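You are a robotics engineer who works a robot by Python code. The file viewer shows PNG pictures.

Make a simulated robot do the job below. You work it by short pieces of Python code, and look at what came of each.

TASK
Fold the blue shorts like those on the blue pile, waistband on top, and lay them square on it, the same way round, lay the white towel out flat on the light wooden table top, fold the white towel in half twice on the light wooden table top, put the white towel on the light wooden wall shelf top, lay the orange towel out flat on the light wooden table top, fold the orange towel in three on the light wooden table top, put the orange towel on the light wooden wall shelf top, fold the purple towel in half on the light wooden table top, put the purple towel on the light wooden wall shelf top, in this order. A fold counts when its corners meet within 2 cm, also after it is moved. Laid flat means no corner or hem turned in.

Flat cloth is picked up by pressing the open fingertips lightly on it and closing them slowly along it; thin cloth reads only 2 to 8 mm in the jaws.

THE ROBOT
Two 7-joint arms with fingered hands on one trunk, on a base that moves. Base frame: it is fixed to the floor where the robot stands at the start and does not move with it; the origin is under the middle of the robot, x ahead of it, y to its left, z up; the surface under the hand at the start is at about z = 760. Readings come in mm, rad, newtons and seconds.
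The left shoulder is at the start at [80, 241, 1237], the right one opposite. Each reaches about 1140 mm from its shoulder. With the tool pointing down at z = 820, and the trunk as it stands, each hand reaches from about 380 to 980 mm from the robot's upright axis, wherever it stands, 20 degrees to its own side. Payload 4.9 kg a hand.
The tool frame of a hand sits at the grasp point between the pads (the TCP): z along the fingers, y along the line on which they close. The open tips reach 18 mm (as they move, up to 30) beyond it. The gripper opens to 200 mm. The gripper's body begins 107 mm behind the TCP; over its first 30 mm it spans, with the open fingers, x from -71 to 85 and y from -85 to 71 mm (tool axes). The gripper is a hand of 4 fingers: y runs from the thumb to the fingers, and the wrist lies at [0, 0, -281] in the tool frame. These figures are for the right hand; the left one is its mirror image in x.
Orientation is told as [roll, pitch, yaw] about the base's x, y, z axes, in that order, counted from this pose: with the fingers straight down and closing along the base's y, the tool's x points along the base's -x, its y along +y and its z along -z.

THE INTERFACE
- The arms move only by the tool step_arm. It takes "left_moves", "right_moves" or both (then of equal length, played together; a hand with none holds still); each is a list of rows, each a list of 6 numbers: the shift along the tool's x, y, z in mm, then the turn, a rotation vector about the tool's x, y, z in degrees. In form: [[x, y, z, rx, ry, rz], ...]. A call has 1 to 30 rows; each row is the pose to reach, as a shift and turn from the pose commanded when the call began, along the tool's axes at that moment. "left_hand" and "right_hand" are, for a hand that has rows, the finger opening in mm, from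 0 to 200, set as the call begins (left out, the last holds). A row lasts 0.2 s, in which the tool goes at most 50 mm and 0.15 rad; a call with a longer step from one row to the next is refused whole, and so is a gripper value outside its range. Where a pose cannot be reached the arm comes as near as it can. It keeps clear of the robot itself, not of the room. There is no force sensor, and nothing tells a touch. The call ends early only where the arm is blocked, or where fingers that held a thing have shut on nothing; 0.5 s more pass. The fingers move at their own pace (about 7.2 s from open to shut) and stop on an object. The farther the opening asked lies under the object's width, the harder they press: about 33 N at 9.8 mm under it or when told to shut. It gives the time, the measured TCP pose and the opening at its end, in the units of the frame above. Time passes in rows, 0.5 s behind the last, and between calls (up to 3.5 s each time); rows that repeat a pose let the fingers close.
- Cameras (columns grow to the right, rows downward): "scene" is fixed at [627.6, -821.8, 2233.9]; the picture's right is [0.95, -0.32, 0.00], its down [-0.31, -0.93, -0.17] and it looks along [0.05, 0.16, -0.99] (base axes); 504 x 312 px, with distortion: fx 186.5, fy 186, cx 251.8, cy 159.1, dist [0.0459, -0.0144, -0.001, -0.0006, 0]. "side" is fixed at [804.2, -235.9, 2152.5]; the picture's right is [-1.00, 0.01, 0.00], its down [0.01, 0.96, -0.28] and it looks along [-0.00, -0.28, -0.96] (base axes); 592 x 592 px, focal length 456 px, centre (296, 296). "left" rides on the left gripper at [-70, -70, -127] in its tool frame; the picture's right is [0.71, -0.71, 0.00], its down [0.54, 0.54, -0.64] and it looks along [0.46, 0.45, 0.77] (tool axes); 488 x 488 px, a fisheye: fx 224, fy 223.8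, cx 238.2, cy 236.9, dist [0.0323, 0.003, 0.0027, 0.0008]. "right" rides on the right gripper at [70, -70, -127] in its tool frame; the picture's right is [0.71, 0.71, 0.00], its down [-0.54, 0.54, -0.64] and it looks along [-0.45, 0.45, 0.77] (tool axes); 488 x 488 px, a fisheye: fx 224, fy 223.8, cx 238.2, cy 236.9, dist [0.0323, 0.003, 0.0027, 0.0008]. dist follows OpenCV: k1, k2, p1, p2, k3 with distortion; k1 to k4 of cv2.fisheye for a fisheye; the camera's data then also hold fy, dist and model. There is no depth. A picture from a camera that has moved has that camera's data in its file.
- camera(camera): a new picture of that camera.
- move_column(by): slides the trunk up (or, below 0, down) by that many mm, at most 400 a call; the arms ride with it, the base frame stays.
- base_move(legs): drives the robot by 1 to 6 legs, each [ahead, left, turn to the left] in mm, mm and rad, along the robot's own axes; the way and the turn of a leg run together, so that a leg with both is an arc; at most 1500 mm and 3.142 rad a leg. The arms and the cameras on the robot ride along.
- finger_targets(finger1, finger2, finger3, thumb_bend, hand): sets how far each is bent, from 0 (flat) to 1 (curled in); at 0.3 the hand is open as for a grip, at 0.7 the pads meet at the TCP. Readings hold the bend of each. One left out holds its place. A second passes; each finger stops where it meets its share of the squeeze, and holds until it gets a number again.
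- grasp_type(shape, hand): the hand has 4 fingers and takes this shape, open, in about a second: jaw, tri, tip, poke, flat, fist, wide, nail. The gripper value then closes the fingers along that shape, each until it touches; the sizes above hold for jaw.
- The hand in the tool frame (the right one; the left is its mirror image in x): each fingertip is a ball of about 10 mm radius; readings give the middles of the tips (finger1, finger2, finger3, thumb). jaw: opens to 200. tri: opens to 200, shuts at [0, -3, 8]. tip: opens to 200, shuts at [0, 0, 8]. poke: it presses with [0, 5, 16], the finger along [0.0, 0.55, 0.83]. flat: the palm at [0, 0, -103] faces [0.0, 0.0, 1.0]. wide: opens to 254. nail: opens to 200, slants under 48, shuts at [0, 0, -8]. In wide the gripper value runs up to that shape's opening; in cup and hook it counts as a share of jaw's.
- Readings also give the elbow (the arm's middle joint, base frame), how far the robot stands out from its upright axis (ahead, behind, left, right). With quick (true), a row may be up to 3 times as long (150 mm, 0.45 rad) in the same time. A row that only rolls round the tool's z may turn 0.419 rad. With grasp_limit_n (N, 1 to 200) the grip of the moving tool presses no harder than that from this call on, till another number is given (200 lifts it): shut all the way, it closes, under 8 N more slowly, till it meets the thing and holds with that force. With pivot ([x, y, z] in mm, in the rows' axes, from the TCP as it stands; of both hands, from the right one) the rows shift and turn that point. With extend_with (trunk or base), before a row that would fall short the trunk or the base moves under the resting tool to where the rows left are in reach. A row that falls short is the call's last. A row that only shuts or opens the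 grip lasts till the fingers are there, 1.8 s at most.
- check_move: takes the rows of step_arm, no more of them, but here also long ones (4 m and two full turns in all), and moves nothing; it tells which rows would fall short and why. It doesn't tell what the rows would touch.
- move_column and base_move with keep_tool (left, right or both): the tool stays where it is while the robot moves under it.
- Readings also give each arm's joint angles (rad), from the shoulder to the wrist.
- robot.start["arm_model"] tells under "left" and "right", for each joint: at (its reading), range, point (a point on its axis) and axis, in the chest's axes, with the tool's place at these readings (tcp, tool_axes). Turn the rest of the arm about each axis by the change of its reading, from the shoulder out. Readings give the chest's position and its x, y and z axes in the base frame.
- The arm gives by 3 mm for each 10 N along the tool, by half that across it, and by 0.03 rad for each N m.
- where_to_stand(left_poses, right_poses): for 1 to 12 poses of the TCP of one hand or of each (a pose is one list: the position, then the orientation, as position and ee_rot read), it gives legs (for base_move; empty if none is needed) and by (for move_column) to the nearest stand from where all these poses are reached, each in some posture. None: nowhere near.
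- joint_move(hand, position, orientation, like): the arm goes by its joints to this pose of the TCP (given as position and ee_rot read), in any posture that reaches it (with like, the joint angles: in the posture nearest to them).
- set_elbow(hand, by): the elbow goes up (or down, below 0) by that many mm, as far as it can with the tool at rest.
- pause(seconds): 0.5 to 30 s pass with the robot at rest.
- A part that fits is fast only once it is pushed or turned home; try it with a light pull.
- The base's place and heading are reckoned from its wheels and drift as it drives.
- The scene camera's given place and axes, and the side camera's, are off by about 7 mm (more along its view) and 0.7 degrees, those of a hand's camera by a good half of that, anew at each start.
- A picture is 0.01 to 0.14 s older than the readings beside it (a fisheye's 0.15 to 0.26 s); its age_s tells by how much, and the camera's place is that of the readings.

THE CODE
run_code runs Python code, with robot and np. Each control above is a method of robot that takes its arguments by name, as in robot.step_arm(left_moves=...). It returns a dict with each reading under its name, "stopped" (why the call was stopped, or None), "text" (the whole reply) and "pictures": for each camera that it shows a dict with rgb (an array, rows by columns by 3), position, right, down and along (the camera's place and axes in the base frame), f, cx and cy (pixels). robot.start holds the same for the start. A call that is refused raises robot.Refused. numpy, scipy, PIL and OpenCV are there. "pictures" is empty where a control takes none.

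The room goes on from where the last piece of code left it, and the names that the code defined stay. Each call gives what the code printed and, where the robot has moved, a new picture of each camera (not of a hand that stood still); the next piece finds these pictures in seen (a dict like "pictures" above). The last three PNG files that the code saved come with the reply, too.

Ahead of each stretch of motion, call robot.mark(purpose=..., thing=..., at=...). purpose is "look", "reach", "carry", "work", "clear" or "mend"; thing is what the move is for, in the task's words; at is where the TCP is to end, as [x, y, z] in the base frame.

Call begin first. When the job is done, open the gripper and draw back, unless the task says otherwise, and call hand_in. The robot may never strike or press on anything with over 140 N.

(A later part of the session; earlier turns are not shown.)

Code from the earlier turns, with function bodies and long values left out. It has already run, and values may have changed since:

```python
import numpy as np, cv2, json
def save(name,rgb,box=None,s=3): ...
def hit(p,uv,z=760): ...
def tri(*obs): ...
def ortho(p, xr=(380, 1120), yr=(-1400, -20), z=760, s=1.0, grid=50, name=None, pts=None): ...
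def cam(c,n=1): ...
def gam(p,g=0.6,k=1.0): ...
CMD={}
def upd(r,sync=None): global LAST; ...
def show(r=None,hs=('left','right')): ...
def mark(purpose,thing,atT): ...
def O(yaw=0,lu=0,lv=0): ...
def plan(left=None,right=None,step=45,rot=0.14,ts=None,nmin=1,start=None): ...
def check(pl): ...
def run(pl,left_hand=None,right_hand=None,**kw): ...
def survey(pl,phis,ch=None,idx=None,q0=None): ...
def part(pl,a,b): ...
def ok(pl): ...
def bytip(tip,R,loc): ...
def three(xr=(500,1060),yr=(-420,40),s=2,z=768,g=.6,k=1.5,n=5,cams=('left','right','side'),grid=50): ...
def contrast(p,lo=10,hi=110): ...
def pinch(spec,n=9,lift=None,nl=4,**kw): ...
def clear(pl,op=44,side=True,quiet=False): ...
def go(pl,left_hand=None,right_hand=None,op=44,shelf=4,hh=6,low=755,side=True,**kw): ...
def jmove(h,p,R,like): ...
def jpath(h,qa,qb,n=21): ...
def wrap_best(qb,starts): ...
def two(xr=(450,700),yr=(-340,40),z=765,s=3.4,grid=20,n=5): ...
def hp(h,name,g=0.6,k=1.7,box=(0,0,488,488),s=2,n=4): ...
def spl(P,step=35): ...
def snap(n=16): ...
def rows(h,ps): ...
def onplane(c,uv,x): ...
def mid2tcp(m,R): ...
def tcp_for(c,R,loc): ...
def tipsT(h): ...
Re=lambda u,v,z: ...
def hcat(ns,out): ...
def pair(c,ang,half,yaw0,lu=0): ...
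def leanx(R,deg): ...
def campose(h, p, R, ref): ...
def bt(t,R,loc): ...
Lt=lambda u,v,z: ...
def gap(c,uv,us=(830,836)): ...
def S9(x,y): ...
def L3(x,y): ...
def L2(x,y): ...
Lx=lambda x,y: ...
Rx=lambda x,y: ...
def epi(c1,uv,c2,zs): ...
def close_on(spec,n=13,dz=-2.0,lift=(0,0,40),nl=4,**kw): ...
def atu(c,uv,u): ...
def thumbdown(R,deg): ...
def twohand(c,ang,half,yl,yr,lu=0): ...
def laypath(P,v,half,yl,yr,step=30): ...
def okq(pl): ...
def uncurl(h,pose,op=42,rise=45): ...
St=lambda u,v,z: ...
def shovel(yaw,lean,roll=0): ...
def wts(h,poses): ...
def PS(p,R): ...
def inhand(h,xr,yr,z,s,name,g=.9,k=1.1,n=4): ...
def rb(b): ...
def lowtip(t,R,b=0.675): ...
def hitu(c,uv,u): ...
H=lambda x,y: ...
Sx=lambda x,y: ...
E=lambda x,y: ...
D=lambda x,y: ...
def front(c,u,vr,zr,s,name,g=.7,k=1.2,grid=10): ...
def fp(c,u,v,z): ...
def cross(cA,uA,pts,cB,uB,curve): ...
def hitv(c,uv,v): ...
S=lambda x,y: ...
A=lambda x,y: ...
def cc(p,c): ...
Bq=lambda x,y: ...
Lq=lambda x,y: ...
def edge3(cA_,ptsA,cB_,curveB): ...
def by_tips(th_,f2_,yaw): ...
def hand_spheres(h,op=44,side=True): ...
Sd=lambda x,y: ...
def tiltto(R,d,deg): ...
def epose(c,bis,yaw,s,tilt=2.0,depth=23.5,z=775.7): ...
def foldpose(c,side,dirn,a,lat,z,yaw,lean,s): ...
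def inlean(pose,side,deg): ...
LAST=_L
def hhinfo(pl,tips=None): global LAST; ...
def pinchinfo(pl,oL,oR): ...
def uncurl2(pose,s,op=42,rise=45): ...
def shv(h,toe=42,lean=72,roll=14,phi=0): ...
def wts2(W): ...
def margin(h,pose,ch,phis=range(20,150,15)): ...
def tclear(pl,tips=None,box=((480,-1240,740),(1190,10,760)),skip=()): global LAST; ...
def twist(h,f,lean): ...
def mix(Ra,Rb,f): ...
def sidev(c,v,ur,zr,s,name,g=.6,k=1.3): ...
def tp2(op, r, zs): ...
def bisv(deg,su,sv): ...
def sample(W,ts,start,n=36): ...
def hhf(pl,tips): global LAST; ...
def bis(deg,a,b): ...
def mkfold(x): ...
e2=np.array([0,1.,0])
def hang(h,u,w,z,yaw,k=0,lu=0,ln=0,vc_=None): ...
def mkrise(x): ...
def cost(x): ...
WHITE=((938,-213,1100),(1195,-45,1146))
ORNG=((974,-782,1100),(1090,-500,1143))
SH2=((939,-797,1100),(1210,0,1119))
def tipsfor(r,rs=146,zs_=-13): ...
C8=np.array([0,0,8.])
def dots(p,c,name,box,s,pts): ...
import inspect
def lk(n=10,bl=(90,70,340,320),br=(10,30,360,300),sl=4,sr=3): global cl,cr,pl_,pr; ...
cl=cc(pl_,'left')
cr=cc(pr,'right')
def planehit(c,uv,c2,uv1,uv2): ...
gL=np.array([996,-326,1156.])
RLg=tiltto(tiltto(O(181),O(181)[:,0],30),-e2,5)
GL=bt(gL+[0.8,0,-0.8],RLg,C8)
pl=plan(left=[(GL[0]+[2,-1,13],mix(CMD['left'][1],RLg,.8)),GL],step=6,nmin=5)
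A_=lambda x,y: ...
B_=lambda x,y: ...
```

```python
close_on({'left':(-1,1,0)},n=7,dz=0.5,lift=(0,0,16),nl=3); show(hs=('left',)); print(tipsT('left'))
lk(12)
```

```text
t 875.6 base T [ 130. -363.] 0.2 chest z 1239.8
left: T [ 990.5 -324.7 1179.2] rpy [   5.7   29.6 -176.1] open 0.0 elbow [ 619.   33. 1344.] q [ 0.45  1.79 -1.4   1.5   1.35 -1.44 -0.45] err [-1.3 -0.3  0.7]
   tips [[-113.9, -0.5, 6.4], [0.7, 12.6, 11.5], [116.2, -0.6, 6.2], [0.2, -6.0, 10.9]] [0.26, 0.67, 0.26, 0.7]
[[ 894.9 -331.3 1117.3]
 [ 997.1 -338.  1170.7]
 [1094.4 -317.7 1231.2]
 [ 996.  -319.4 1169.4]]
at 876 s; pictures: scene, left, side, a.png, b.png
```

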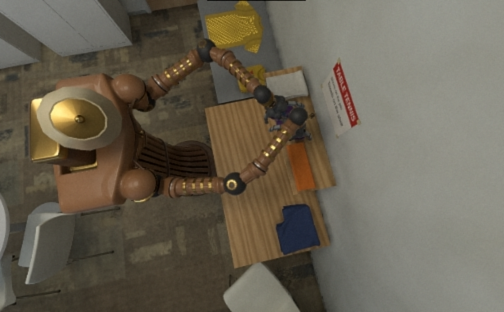

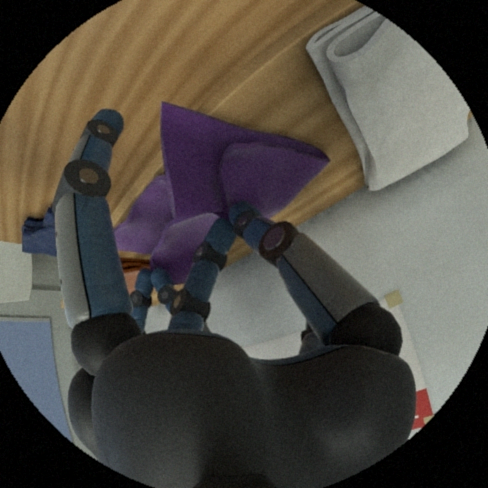

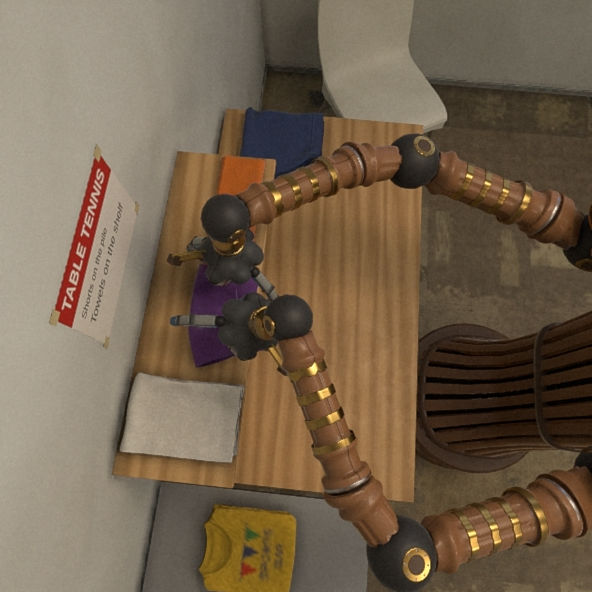

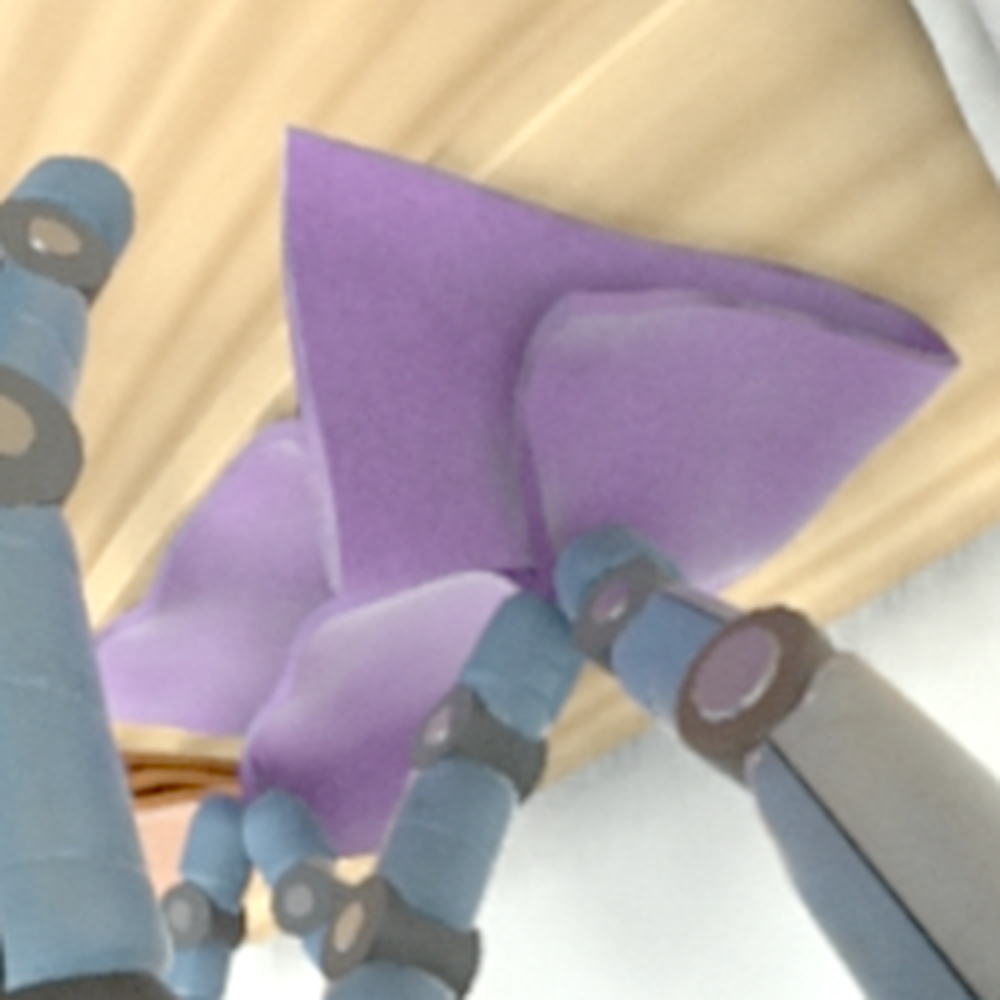

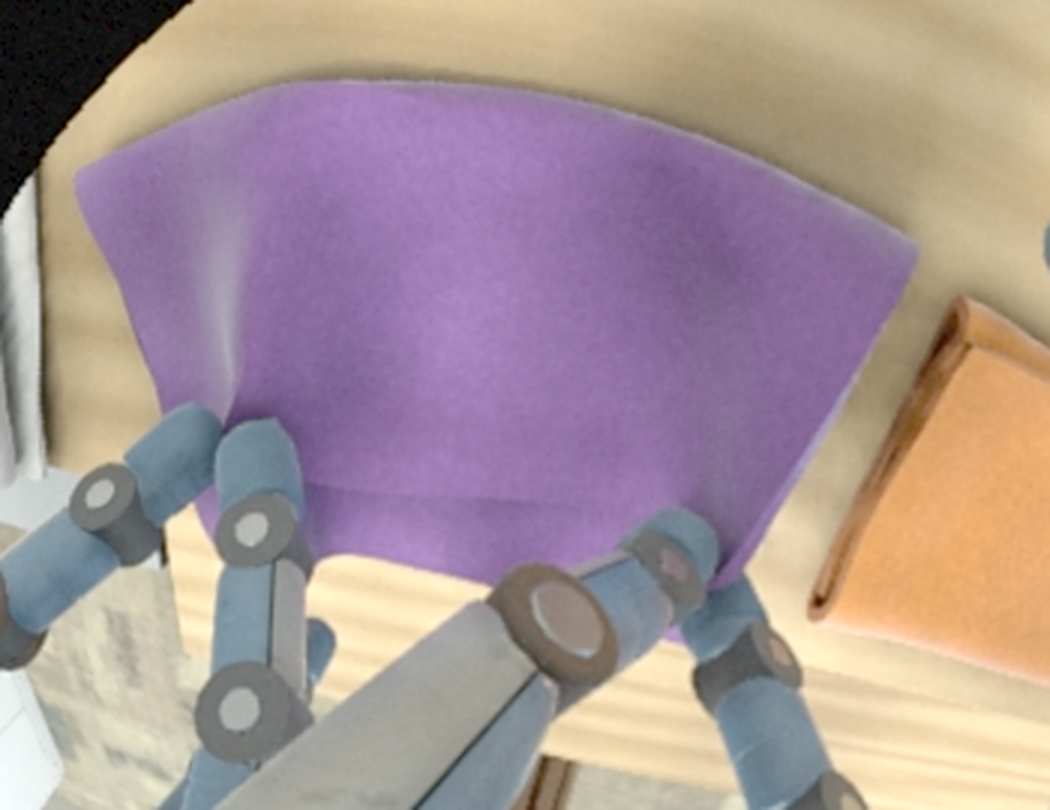

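```python
lk(30,(140,150,290,280),(10,90,170,240),7,6)
A_=lambda x,y:(90+x/4,70+y/4)
for v in(-322,-330,-338): print(v,hitv(cl,A_(340,598),v),hitv(cl,A_(530,568),v))
cs=snap(12); ortho(gam(cs,0.6,1.3),(880,1180),(-560,-160),1125,2.5,20,'c.png');
```

```text
-322 [ 927.7 -322.  1189.6] [ 972.5 -322.  1172. ]
-330 [ 935.1 -330.  1182.9] [ 984.7 -330.  1163.4]
-338 [ 942.4 -338.  1176.1] [ 997.  -338.  1154.7]
at 876 s; pictures: a.png, b.png, c.png
```

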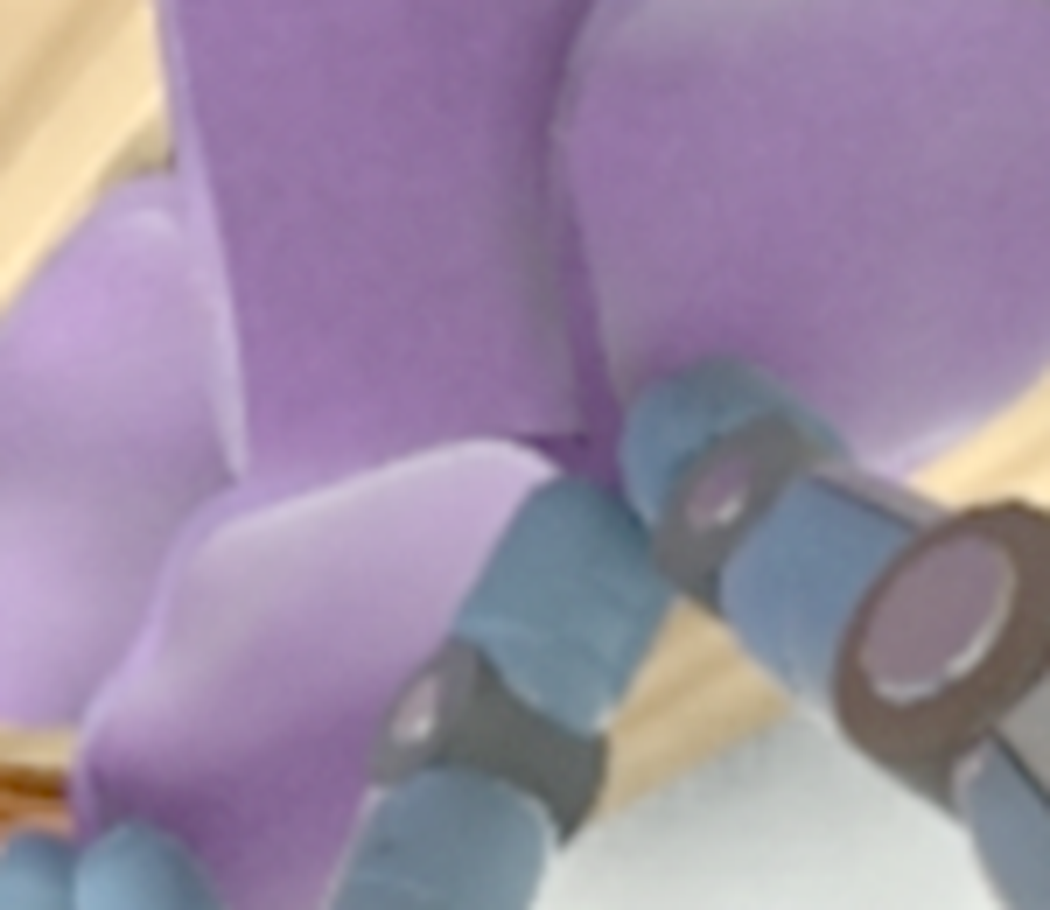

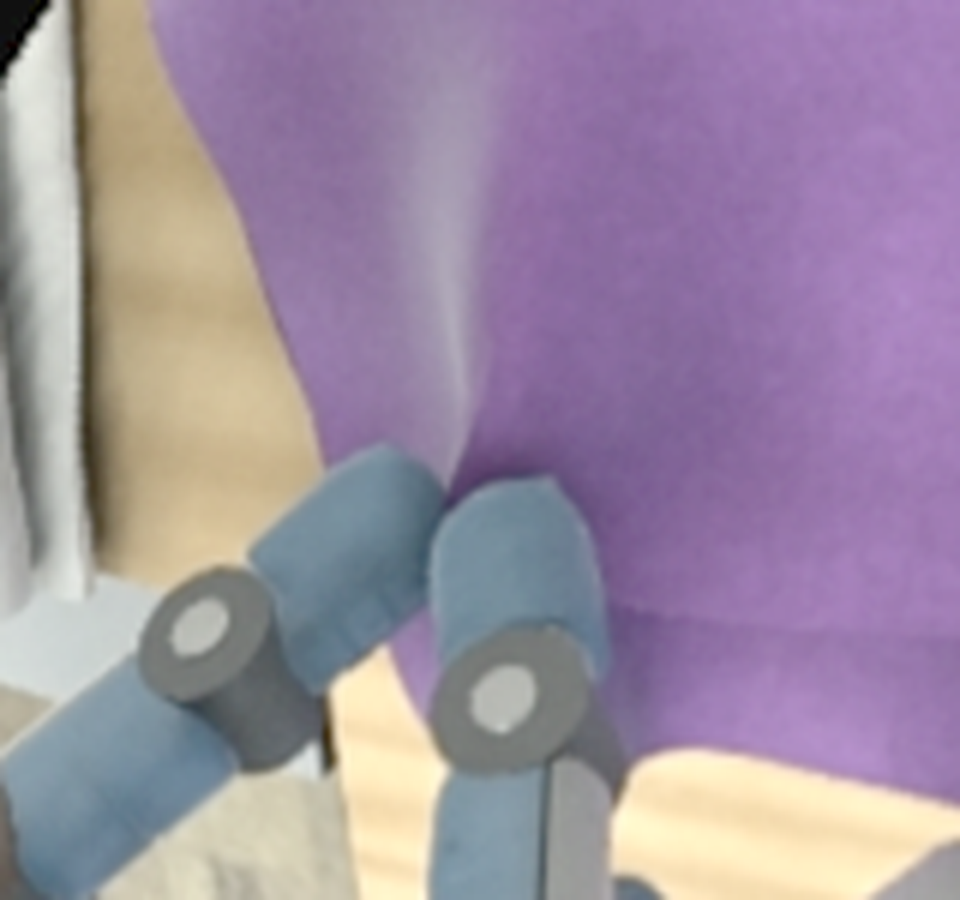

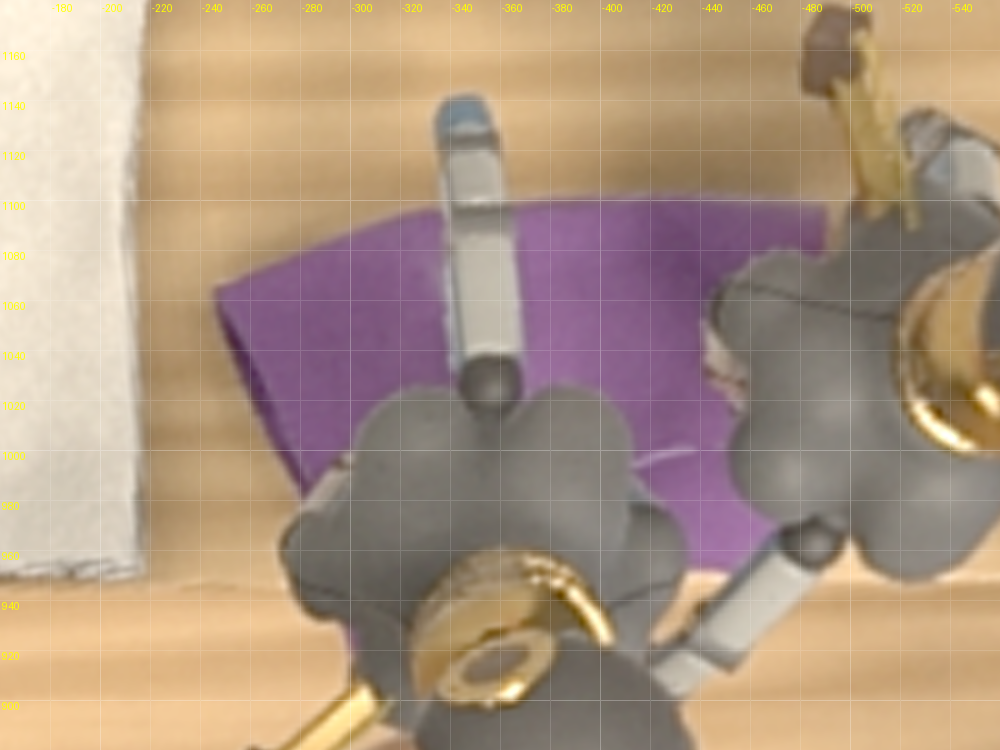

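```python
pl=plan(left=[(CMD['left'][0]+[0,7,22],RLg)],step=12)
run(pl); show(hs=('left',)); print(tipsT('left'))
lk(16)
```

```text
t 876.4 base T [ 130. -363.] 0.2 chest z 1239.1
left: T [ 990.7 -317.4 1201.3] rpy [   5.7   29.6 -176.1] open 0.0 elbow [ 615.   35. 1357.] q [ 0.46  1.82 -1.38  1.48  1.38 -1.45 -0.48] err [-1.1  0.1  0.8]
   tips [[-113.9, -0.5, 6.4], [0.7, 12.6, 11.5], [116.2, -0.6, 6.2], [0.2, -6.0, 10.9]] [0.26, 0.67, 0.26, 0.7]
[[ 895.1 -323.9 1139.4]
 [ 997.3 -330.6 1192.8]
 [1094.6 -310.4 1253.3]
 [ 996.2 -312.1 1191.5]]
at 877 s; pictures: scene, left, side, a.png, b.png
```

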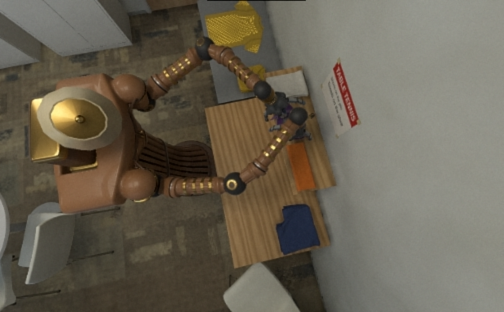

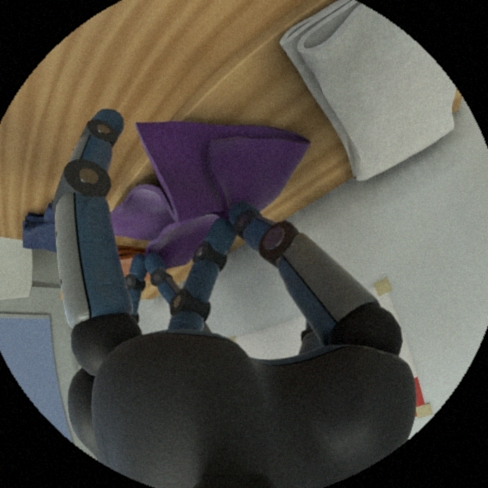

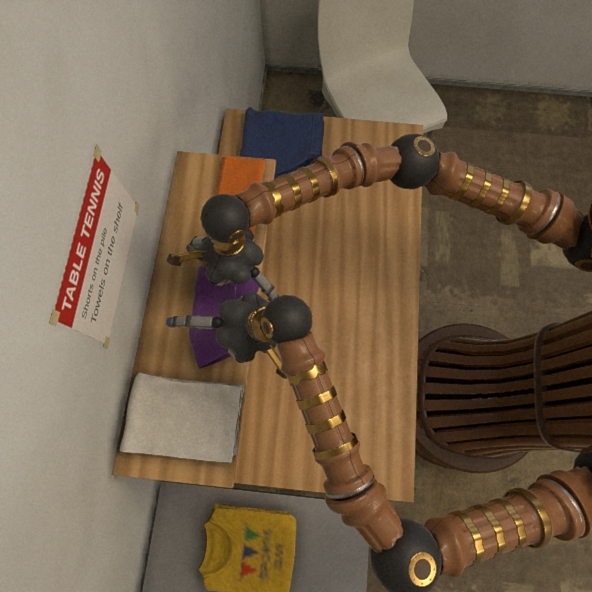

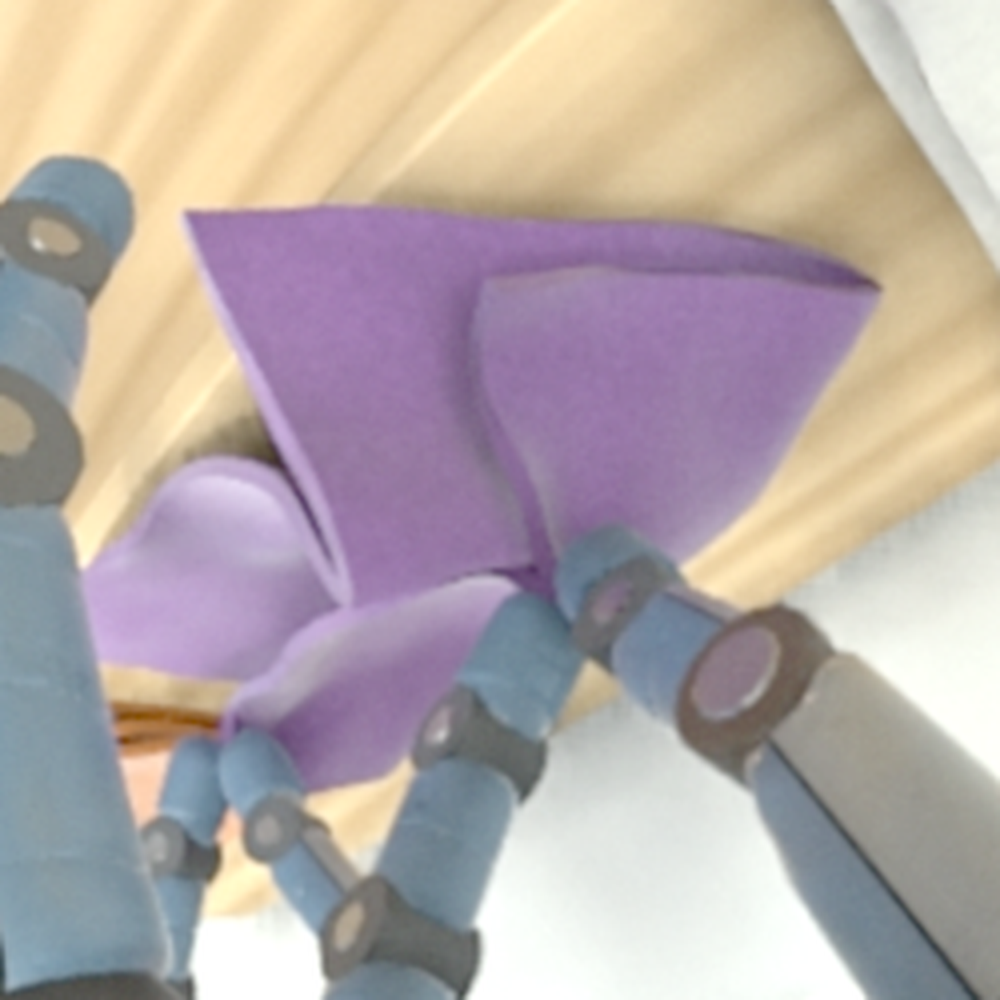

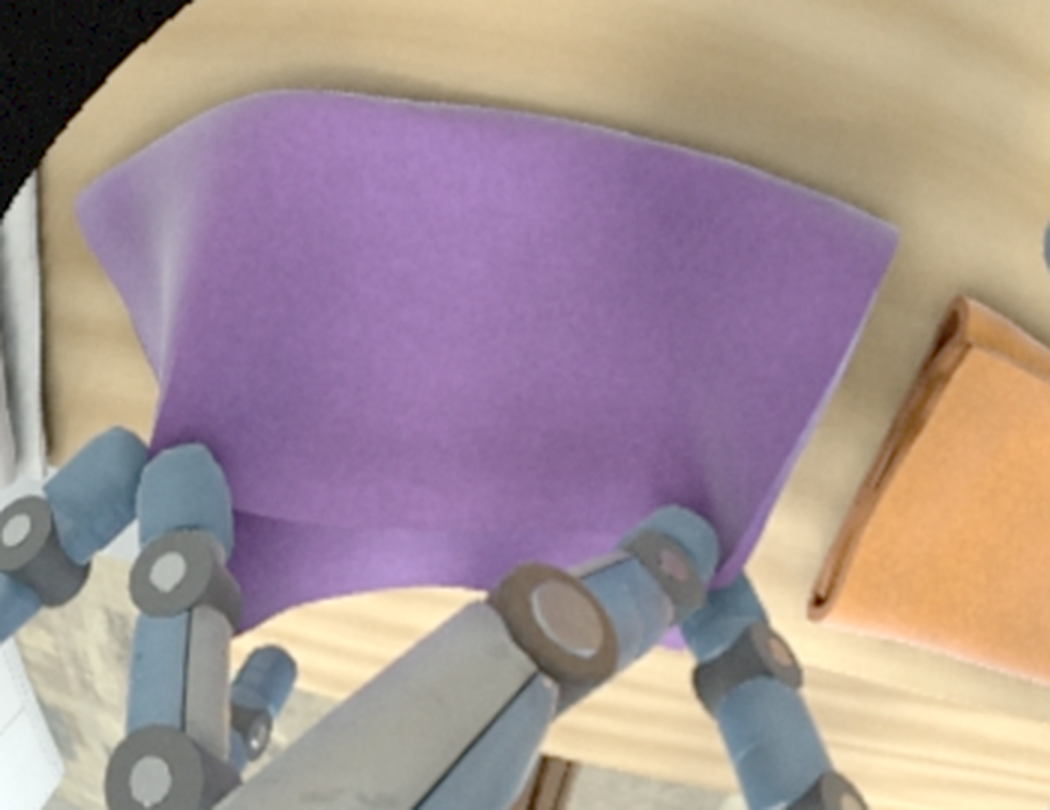

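```python
upd(robot.finger_targets(finger2=0.698,thumb_bend=0.70,hand='left')); show(hs=('left',))
lk(16,(120,140,290,280),(10,90,170,240),6,6)
```

```text
t 877.4 base T [ 130. -363.] 0.2 chest z 1239.2
left: T [ 990.7 -317.4 1200.8] rpy [   5.7   29.5 -176.1] open 100.8 elbow [ 615.   35. 1356.] q [ 0.46  1.82 -1.38  1.49  1.38 -1.45 -0.48] err [-1.1  0.1  0.3]
   tips [[-113.9, -0.5, 6.4], [0.1, 12.4, 7.9], [116.2, -0.6, 6.2], [0.3, -10.3, 7.7]] [0.26, 0.69, 0.26, 0.7]
at 877 s; pictures: scene, left, side, a.png, b.png
```

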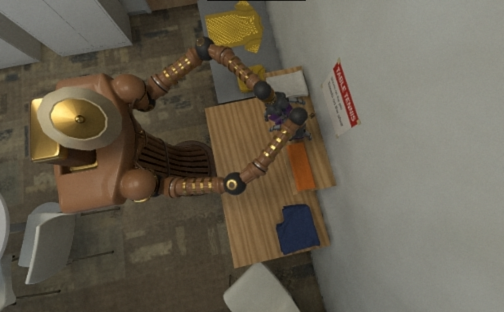

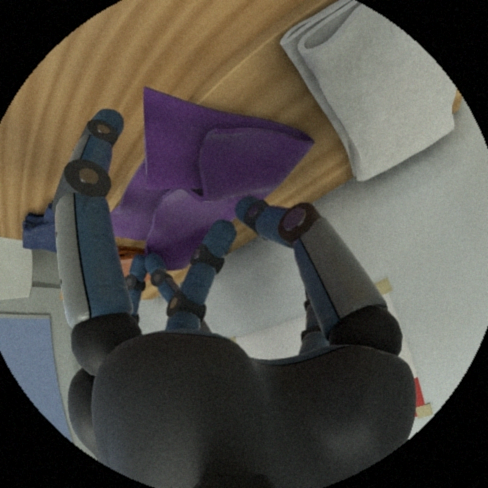

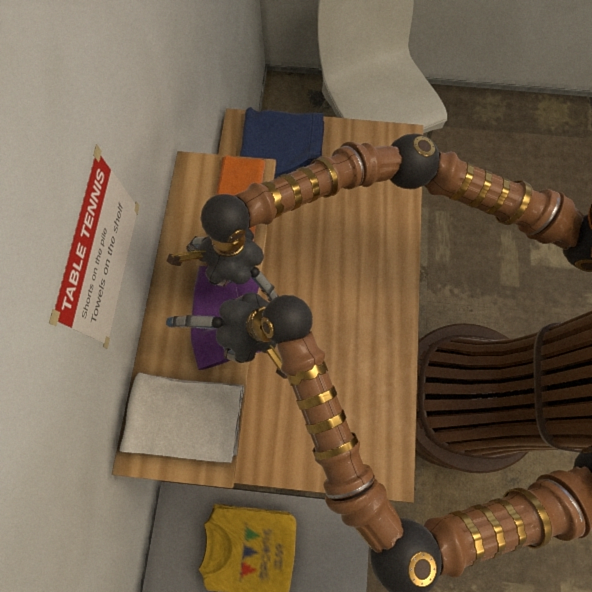

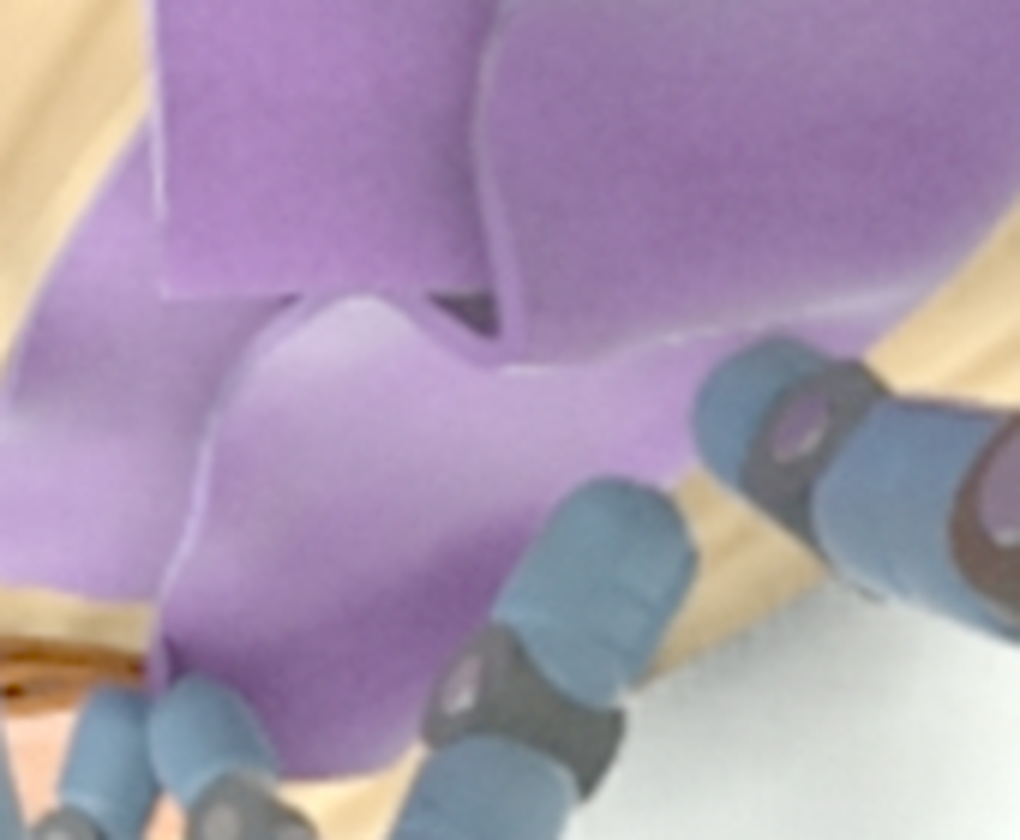

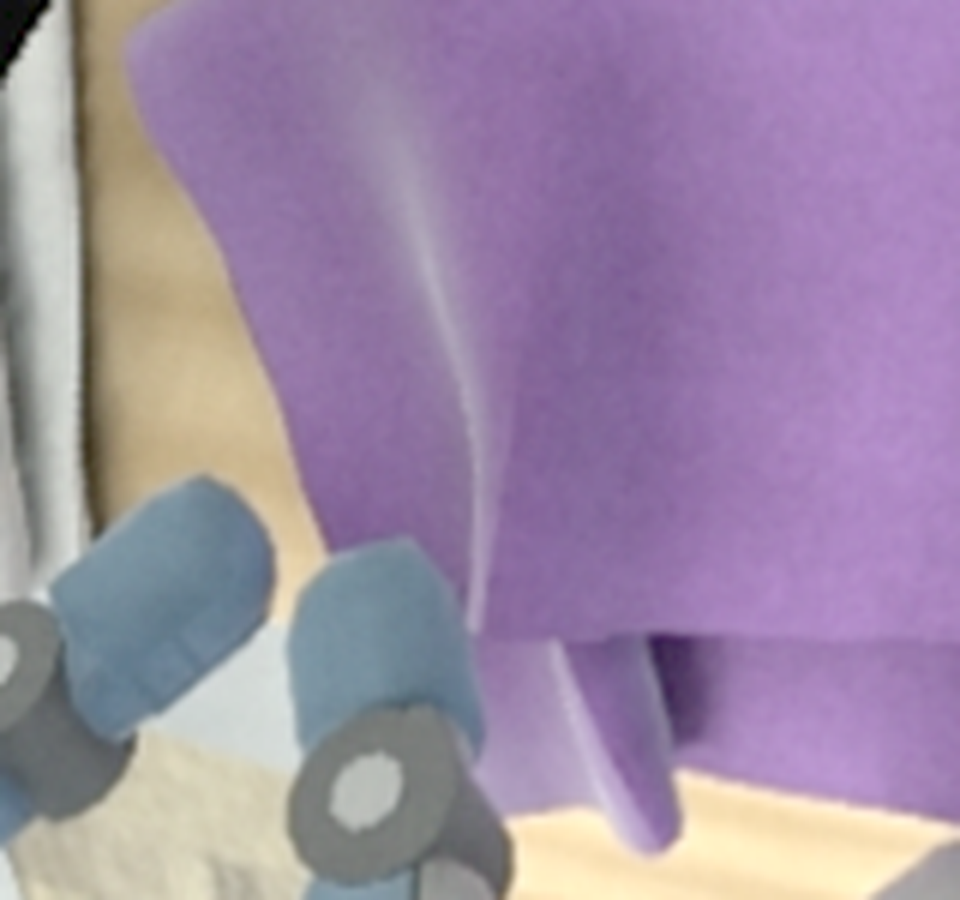

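```python
pl_=cam('left',24); pr=cam('right',24); cl=cc(pl_,'left'); cr=cc(pr,'right'); cs=snap(16)
save('a.png',gam(pl_,.55,1.35)['rgb'],(90,60,340,290),4)
save('b.png',gam(pr,.55,1.35)['rgb'],(10,30,360,300),3)
ortho(gam(cs,0.6,1.3),(860,1160),(-560,-160),1122,2.5,20,'c.png');
for z in(1105,1112,1120): print(z,hit(cl,(146,88),z).round(1))
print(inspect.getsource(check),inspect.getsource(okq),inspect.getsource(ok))
```

```text
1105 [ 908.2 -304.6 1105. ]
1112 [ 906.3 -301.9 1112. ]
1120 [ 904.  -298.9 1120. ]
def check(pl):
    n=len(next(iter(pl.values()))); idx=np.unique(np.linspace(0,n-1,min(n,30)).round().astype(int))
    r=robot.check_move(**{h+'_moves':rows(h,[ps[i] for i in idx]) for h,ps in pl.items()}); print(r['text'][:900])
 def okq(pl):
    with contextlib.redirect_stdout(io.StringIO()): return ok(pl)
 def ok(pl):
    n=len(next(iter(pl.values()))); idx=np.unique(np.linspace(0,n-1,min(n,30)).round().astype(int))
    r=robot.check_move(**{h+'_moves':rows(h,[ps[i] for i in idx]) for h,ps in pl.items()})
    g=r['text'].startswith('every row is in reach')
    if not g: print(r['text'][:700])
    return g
at 877 s; pictures: a.png, b.png, c.png
```

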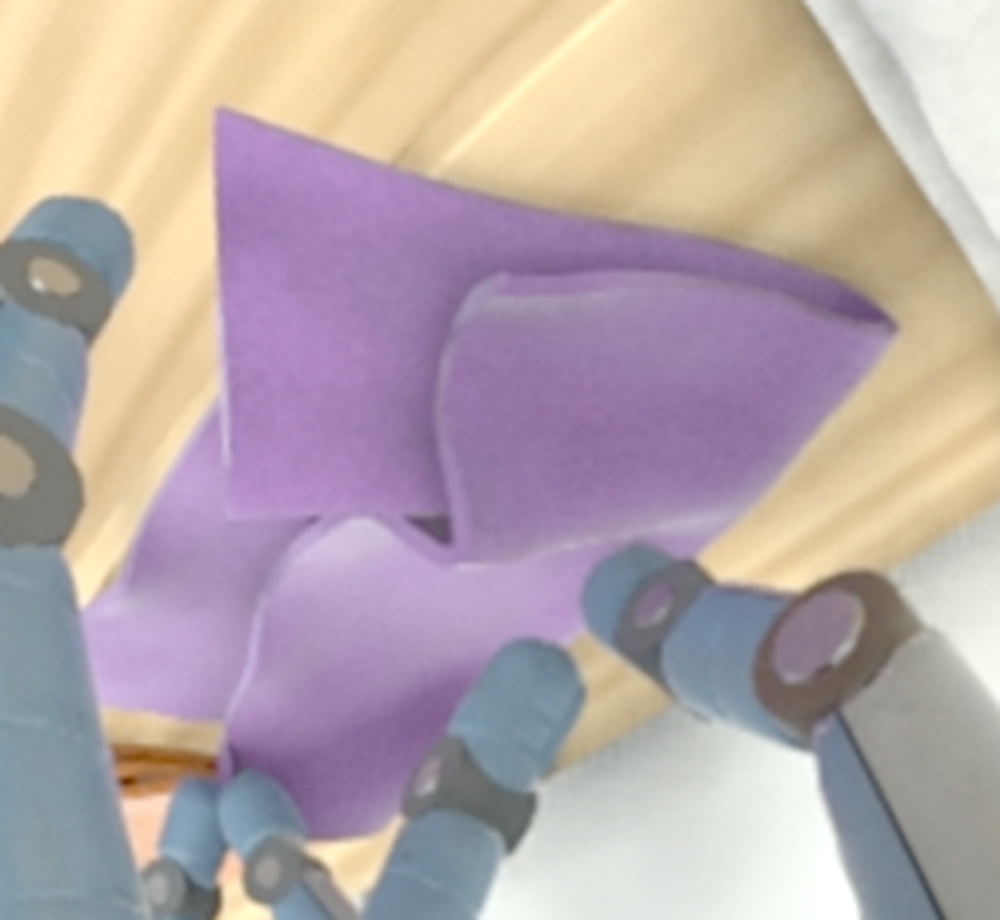

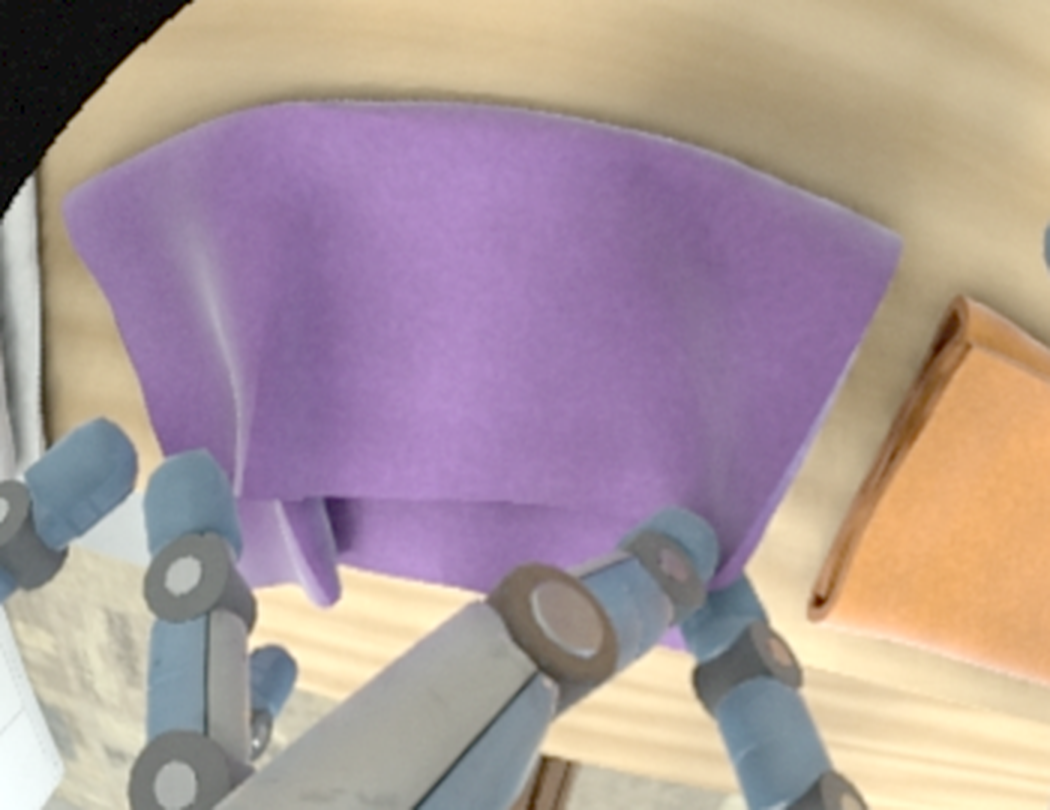

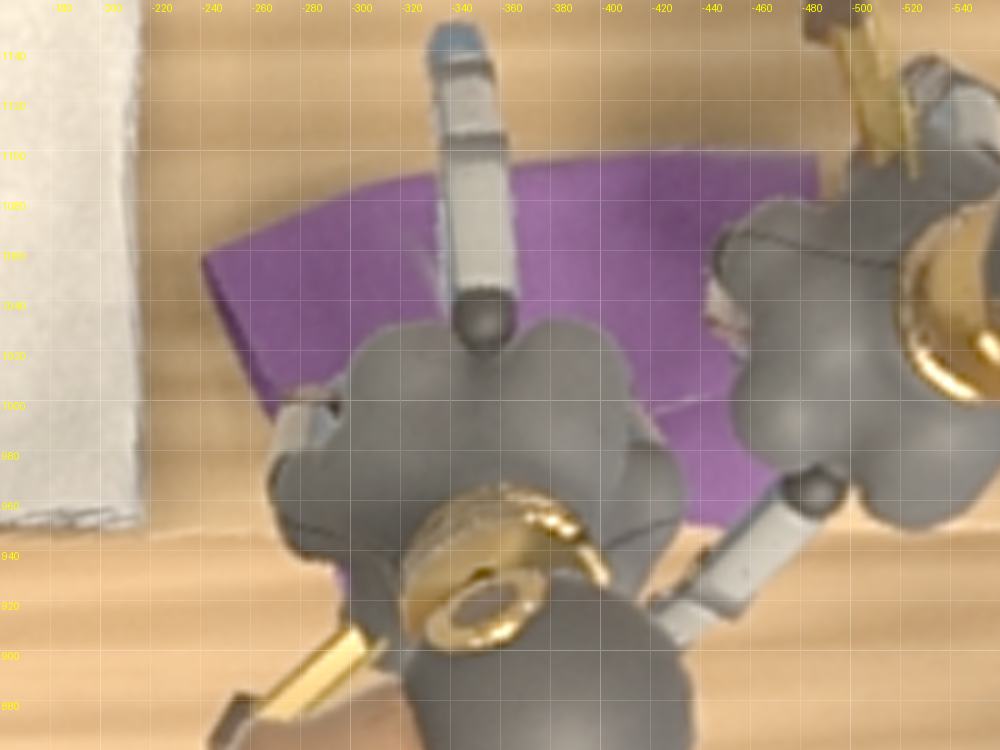

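```python
A_=lambda x,y:(90+x/4,60+y/4); B_=lambda x,y:(10+x/3,30+y/3)
AP,e=tri((cl,A_(230,518)),(cr,B_(328,600))); print(AP,e)
print('lower R',hit(cr,B_(690,652),1122).round(1))
K=np.array([905,-300,1116.]); dh=(AP-K)/np.linalg.norm(AP-K); ds=np.array([152,60,7.]); ds/=np.linalg.norm(ds)
nn=np.cross(dh,ds); nn/=np.linalg.norm(nn); bb=(dh+ds)/np.linalg.norm(dh+ds); print(dh@ds,nn,bb,np.linalg.norm(AP-K))
Pp=K+19*bb; print(Pp)
for toe,lean,roll in((38,50,20),(30,50,22),(25,45,22),(20,45,25),(30,58,20),(15,45,28),(45,58,18)):
    R_=shv('left',toe,lean,roll); p={'left':[bt(Pp,R_,C8)]}
    print((toe,lean,roll),'y',R_[:,1].round(2),'y.n',round(R_[:,1]@nn,2),[[v[0] for v in tclear(p,t,box=b).values()] for t in(tipsfor(34),tipsfor(11,114,6)) for b in(WHITE,SH2)],okq(p))
```

```text
[ 943.60724486 -355.99278956 1152.96348455] [1.1652138003946706, 1.165213800394808]
lower R [ 939.8 -475.8 1122. ]
0.21858062711308046 [-0.21123144  0.43287827  0.87635477] [ 0.91474924 -0.22836848  0.33328917] 77.40808115611253
[ 922.38023551 -304.33900107 1122.33249424]
(38, 50, 20) y [ 0.27 -0.64  0.72] y.n 0.3 [[(18, 20)], [(16, 27)], [(13, 20)], [(8, 13)]] True
(30, 50, 22) y [ 0.33 -0.62  0.71] y.n 0.28 [[(22, 20)], [(18, 27)], [(6, 20)], [(7, 13)]] True
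(25, 45, 22) y [ 0.44 -0.62  0.66] y.n 0.22 [[(20, 20)], [(16, 13)], [(1, 20)], [(6, 13)]] True
(20, 45, 25) y [ 0.46 -0.62  0.64] y.n 0.2 [[(25, 20)], [(15, 13)], [(3, 20)], [(6, 13)]] True
(30, 58, 20) y [ 0.26 -0.55  0.8 ] y.n 0.41 [[(20, 20)], [(16, 27)], [(3, 20)], [(8, 13)]] True
(15, 45, 28) y [ 0.48 -0.62  0.62] y.n 0.18 [[(30, 20)], [(15, 13)], [(6, 20)], [(5, 13)]] True
(45, 58, 18) y [ 0.14 -0.57  0.81] y.n 0.43 [[(16, 20)], [(12, 27)], [(13, 19)], [(8, 27)]] True
at 877 s; pictures: scene, side
```

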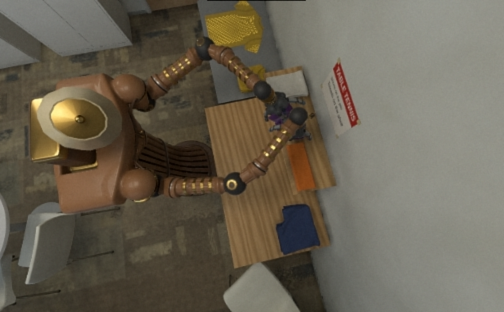

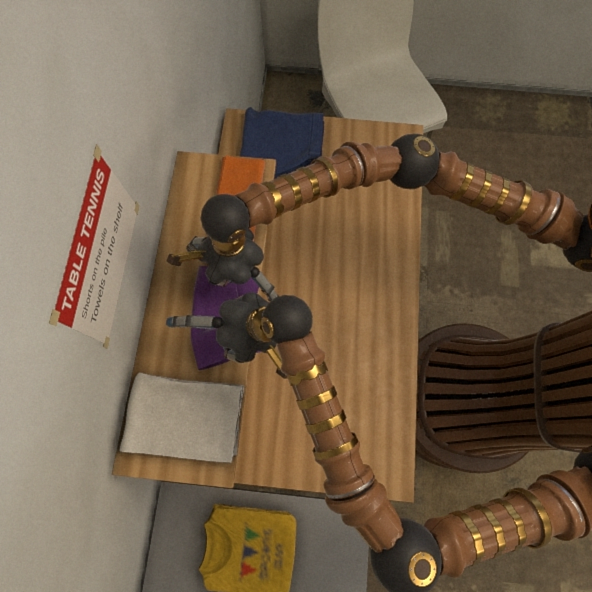

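```python
RLk=shv('left',38,50,23); zt=RLk[:,2]
PK=bt(Pp,RLk,C8); PRE=(PK[0]-30*zt,RLk)
R1=O(155); R1=tiltto(R1,R1[:,0],14)
R2=O(156); R2=tiltto(tiltto(R2,R2[:,0],22),-R2[:,1],8)
locR=np.array([-1,3.6,10.8])
plL=plan(left=[bt((955,-298,1192),mix(CMD['left'][1],RLk,.4),C8),bt((915,-284,1172),mix(CMD['left'][1],RLk,.8),C8),PRE],step=14,rot=0.1,nmin=16)['left']
n=len(plL); k=6
pa=plan(right=[bt((1020,-452,1166),mix(CMD['right'][1],R1,.6),locR),bt((1032,-452,1158),R1,locR)],nmin=k,step=30)['right']; print(n,len(pa))
pb=[(pa[-1][0]+[0,0,0.4*i],R1) for i in range(4)]
cRl=np.array([940,-476,1122.])
HR=bt(cRl+[14,17,38],R2,C8)
pb+=plan(right=[bt((1024,-452,1180),R1,C8),bt((990,-457,1182),mix(R1,R2,.6),C8),HR],start={'right':pb[-1]},nmin=max(n-k-4,8),step=16)['right']
plL+=[plL[-1]]*(len(pa)+len(pb)-n)
P1={'left':plL[:k],'right':pa}; P2={'left':plL[k:],'right':pb}
print([x[0] for x in hhinfo(P1)],[x[0] for x in hhinfo(P1,{'left':tipsfor(25)['left'],'right':LAST['right_fingertips']})],[x[0] for x in hhinfo(P2,tipsfor(36))])
for b in(WHITE,ORNG,SH2): print([min(v) for v in tclear(P1,box=b).values()],[min(v) for v in tclear(P2,tipsfor(36),box=b).values()])
clear({h:P1[h]+P2[h] for h in P1},56); print(okq({h:P1[h]+P2[h] for h in P1}))
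```

```text
16 6
[18, 21, 24, 30, 35, 40] [18, 21, 24, 29, 33, 38] [43, 48, 53, 56, 59, 62, 66, 72, 69, 57, 43, 37]
[(59, 25), (177, 19)] [(36, 26), (168, 20)]
[(153, 11), (32, 12)] [(172, 13), (16, 13)]
[(39, 6), (8, 20)] [(31, 27), (26, 13)]
rows 18 lshelf=28@13 lwall=81@0 llow=1107@17 rshelf=21@17 rwall=32@5 rlow=1121@17 hh=21@0
True
at 877 s; pictures: scene, side
```

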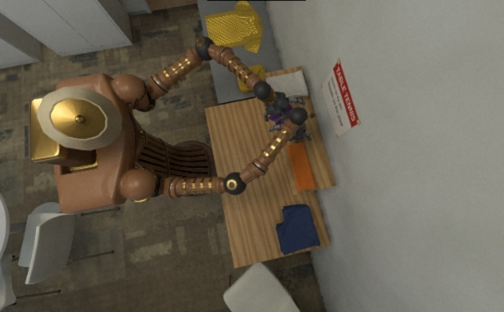

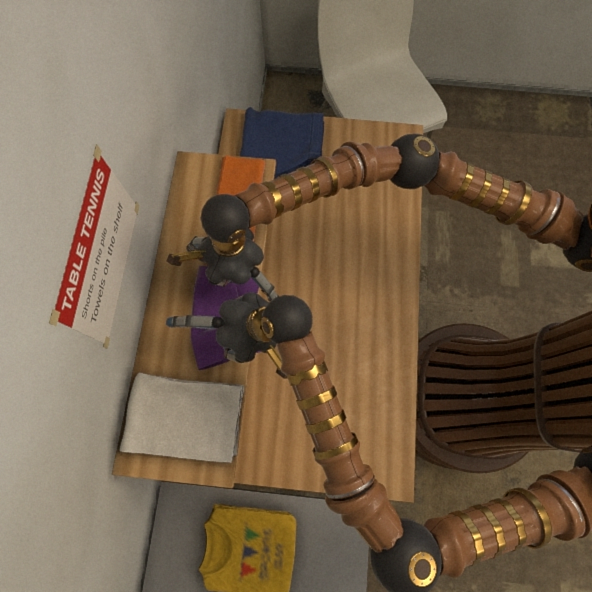

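```python
R1=O(155); R1=tiltto(R1,R1[:,0],7)
pa=plan(right=[bt((1020,-452,1167),mix(CMD['right'][1],R1,.6),locR),bt((1032,-452,1160),R1,locR)],nmin=k,step=30)['right']
pb=[(pa[-1][0]+[0,0,0.4*i],R1) for i in range(4)]
pb+=plan(right=[bt((1026,-452,1182),R1,C8),bt((990,-457,1184),mix(R1,R2,.6),C8),HR],start={'right':pb[-1]},nmin=8,step=18)['right']
plL=plL[:16]; plL+=[plL[-1]]*(len(pa)+len(pb)-16)
P1={'left':plL[:k],'right':pa}; P2={'left':plL[k:],'right':pb}
print(min(hhinfo(P1)),min(hhinfo(P2,tipsfor(36))),[min(v) for v in tclear(P1,box=SH2).values()])
mark('mend','purple towel',PK[0])
run(P1,left_hand=44); run(P2,right_hand=48); show()
lk(14,(100,90,350,320),(40,60,360,320),4,3.2)
cs=snap(12); ortho(gam(cs,0.6,1.3),(860,1160),(-560,-160),1122,2.5,20,'c.png');
```

```text
(20, 8, 33) (37, 6, 20) [(39, 6), (24, 20)]
t 883.6 base T [ 130. -363.] 0.2 chest z 1241.7
left: T [ 898.8 -287.2 1147.8] rpy [  47.8   17.6 -143.3] open 44.8 elbow [ 532.  188. 1195.] q [ 0.85  1.44 -1.26  2.04  1.16 -1.13  0.13] err [-0.6 -0.8  1. ]
   tips [[-145.8, 0.1, -13.0], [-0.1, 30.9, 8.2], [146.3, -0.1, -12.8], [-0.5, -32.4, 8.9]] [0.0, 0.61, 0.0, 0.61]
right: T [ 950.3 -459.  1168.3] rpy [ -8.5  21.7 152.7] open 49.0 elbow [ 607. -788. 1349.] q [ 0.54  1.8  -1.39  1.57 -1.72  1.58 -0.08] err [-0.5 -0.3  1. ]
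   tips [[145.8, -0.3, -12.8], [0.1, 34.0, 7.8], [-145.0, 0.3, -13.2], [0.7, -33.9, 7.8]] [0.0, 0.6, 0.0, 0.6]
at 884 s; pictures: scene, right, left, side, a.png, b.png, c.png
```

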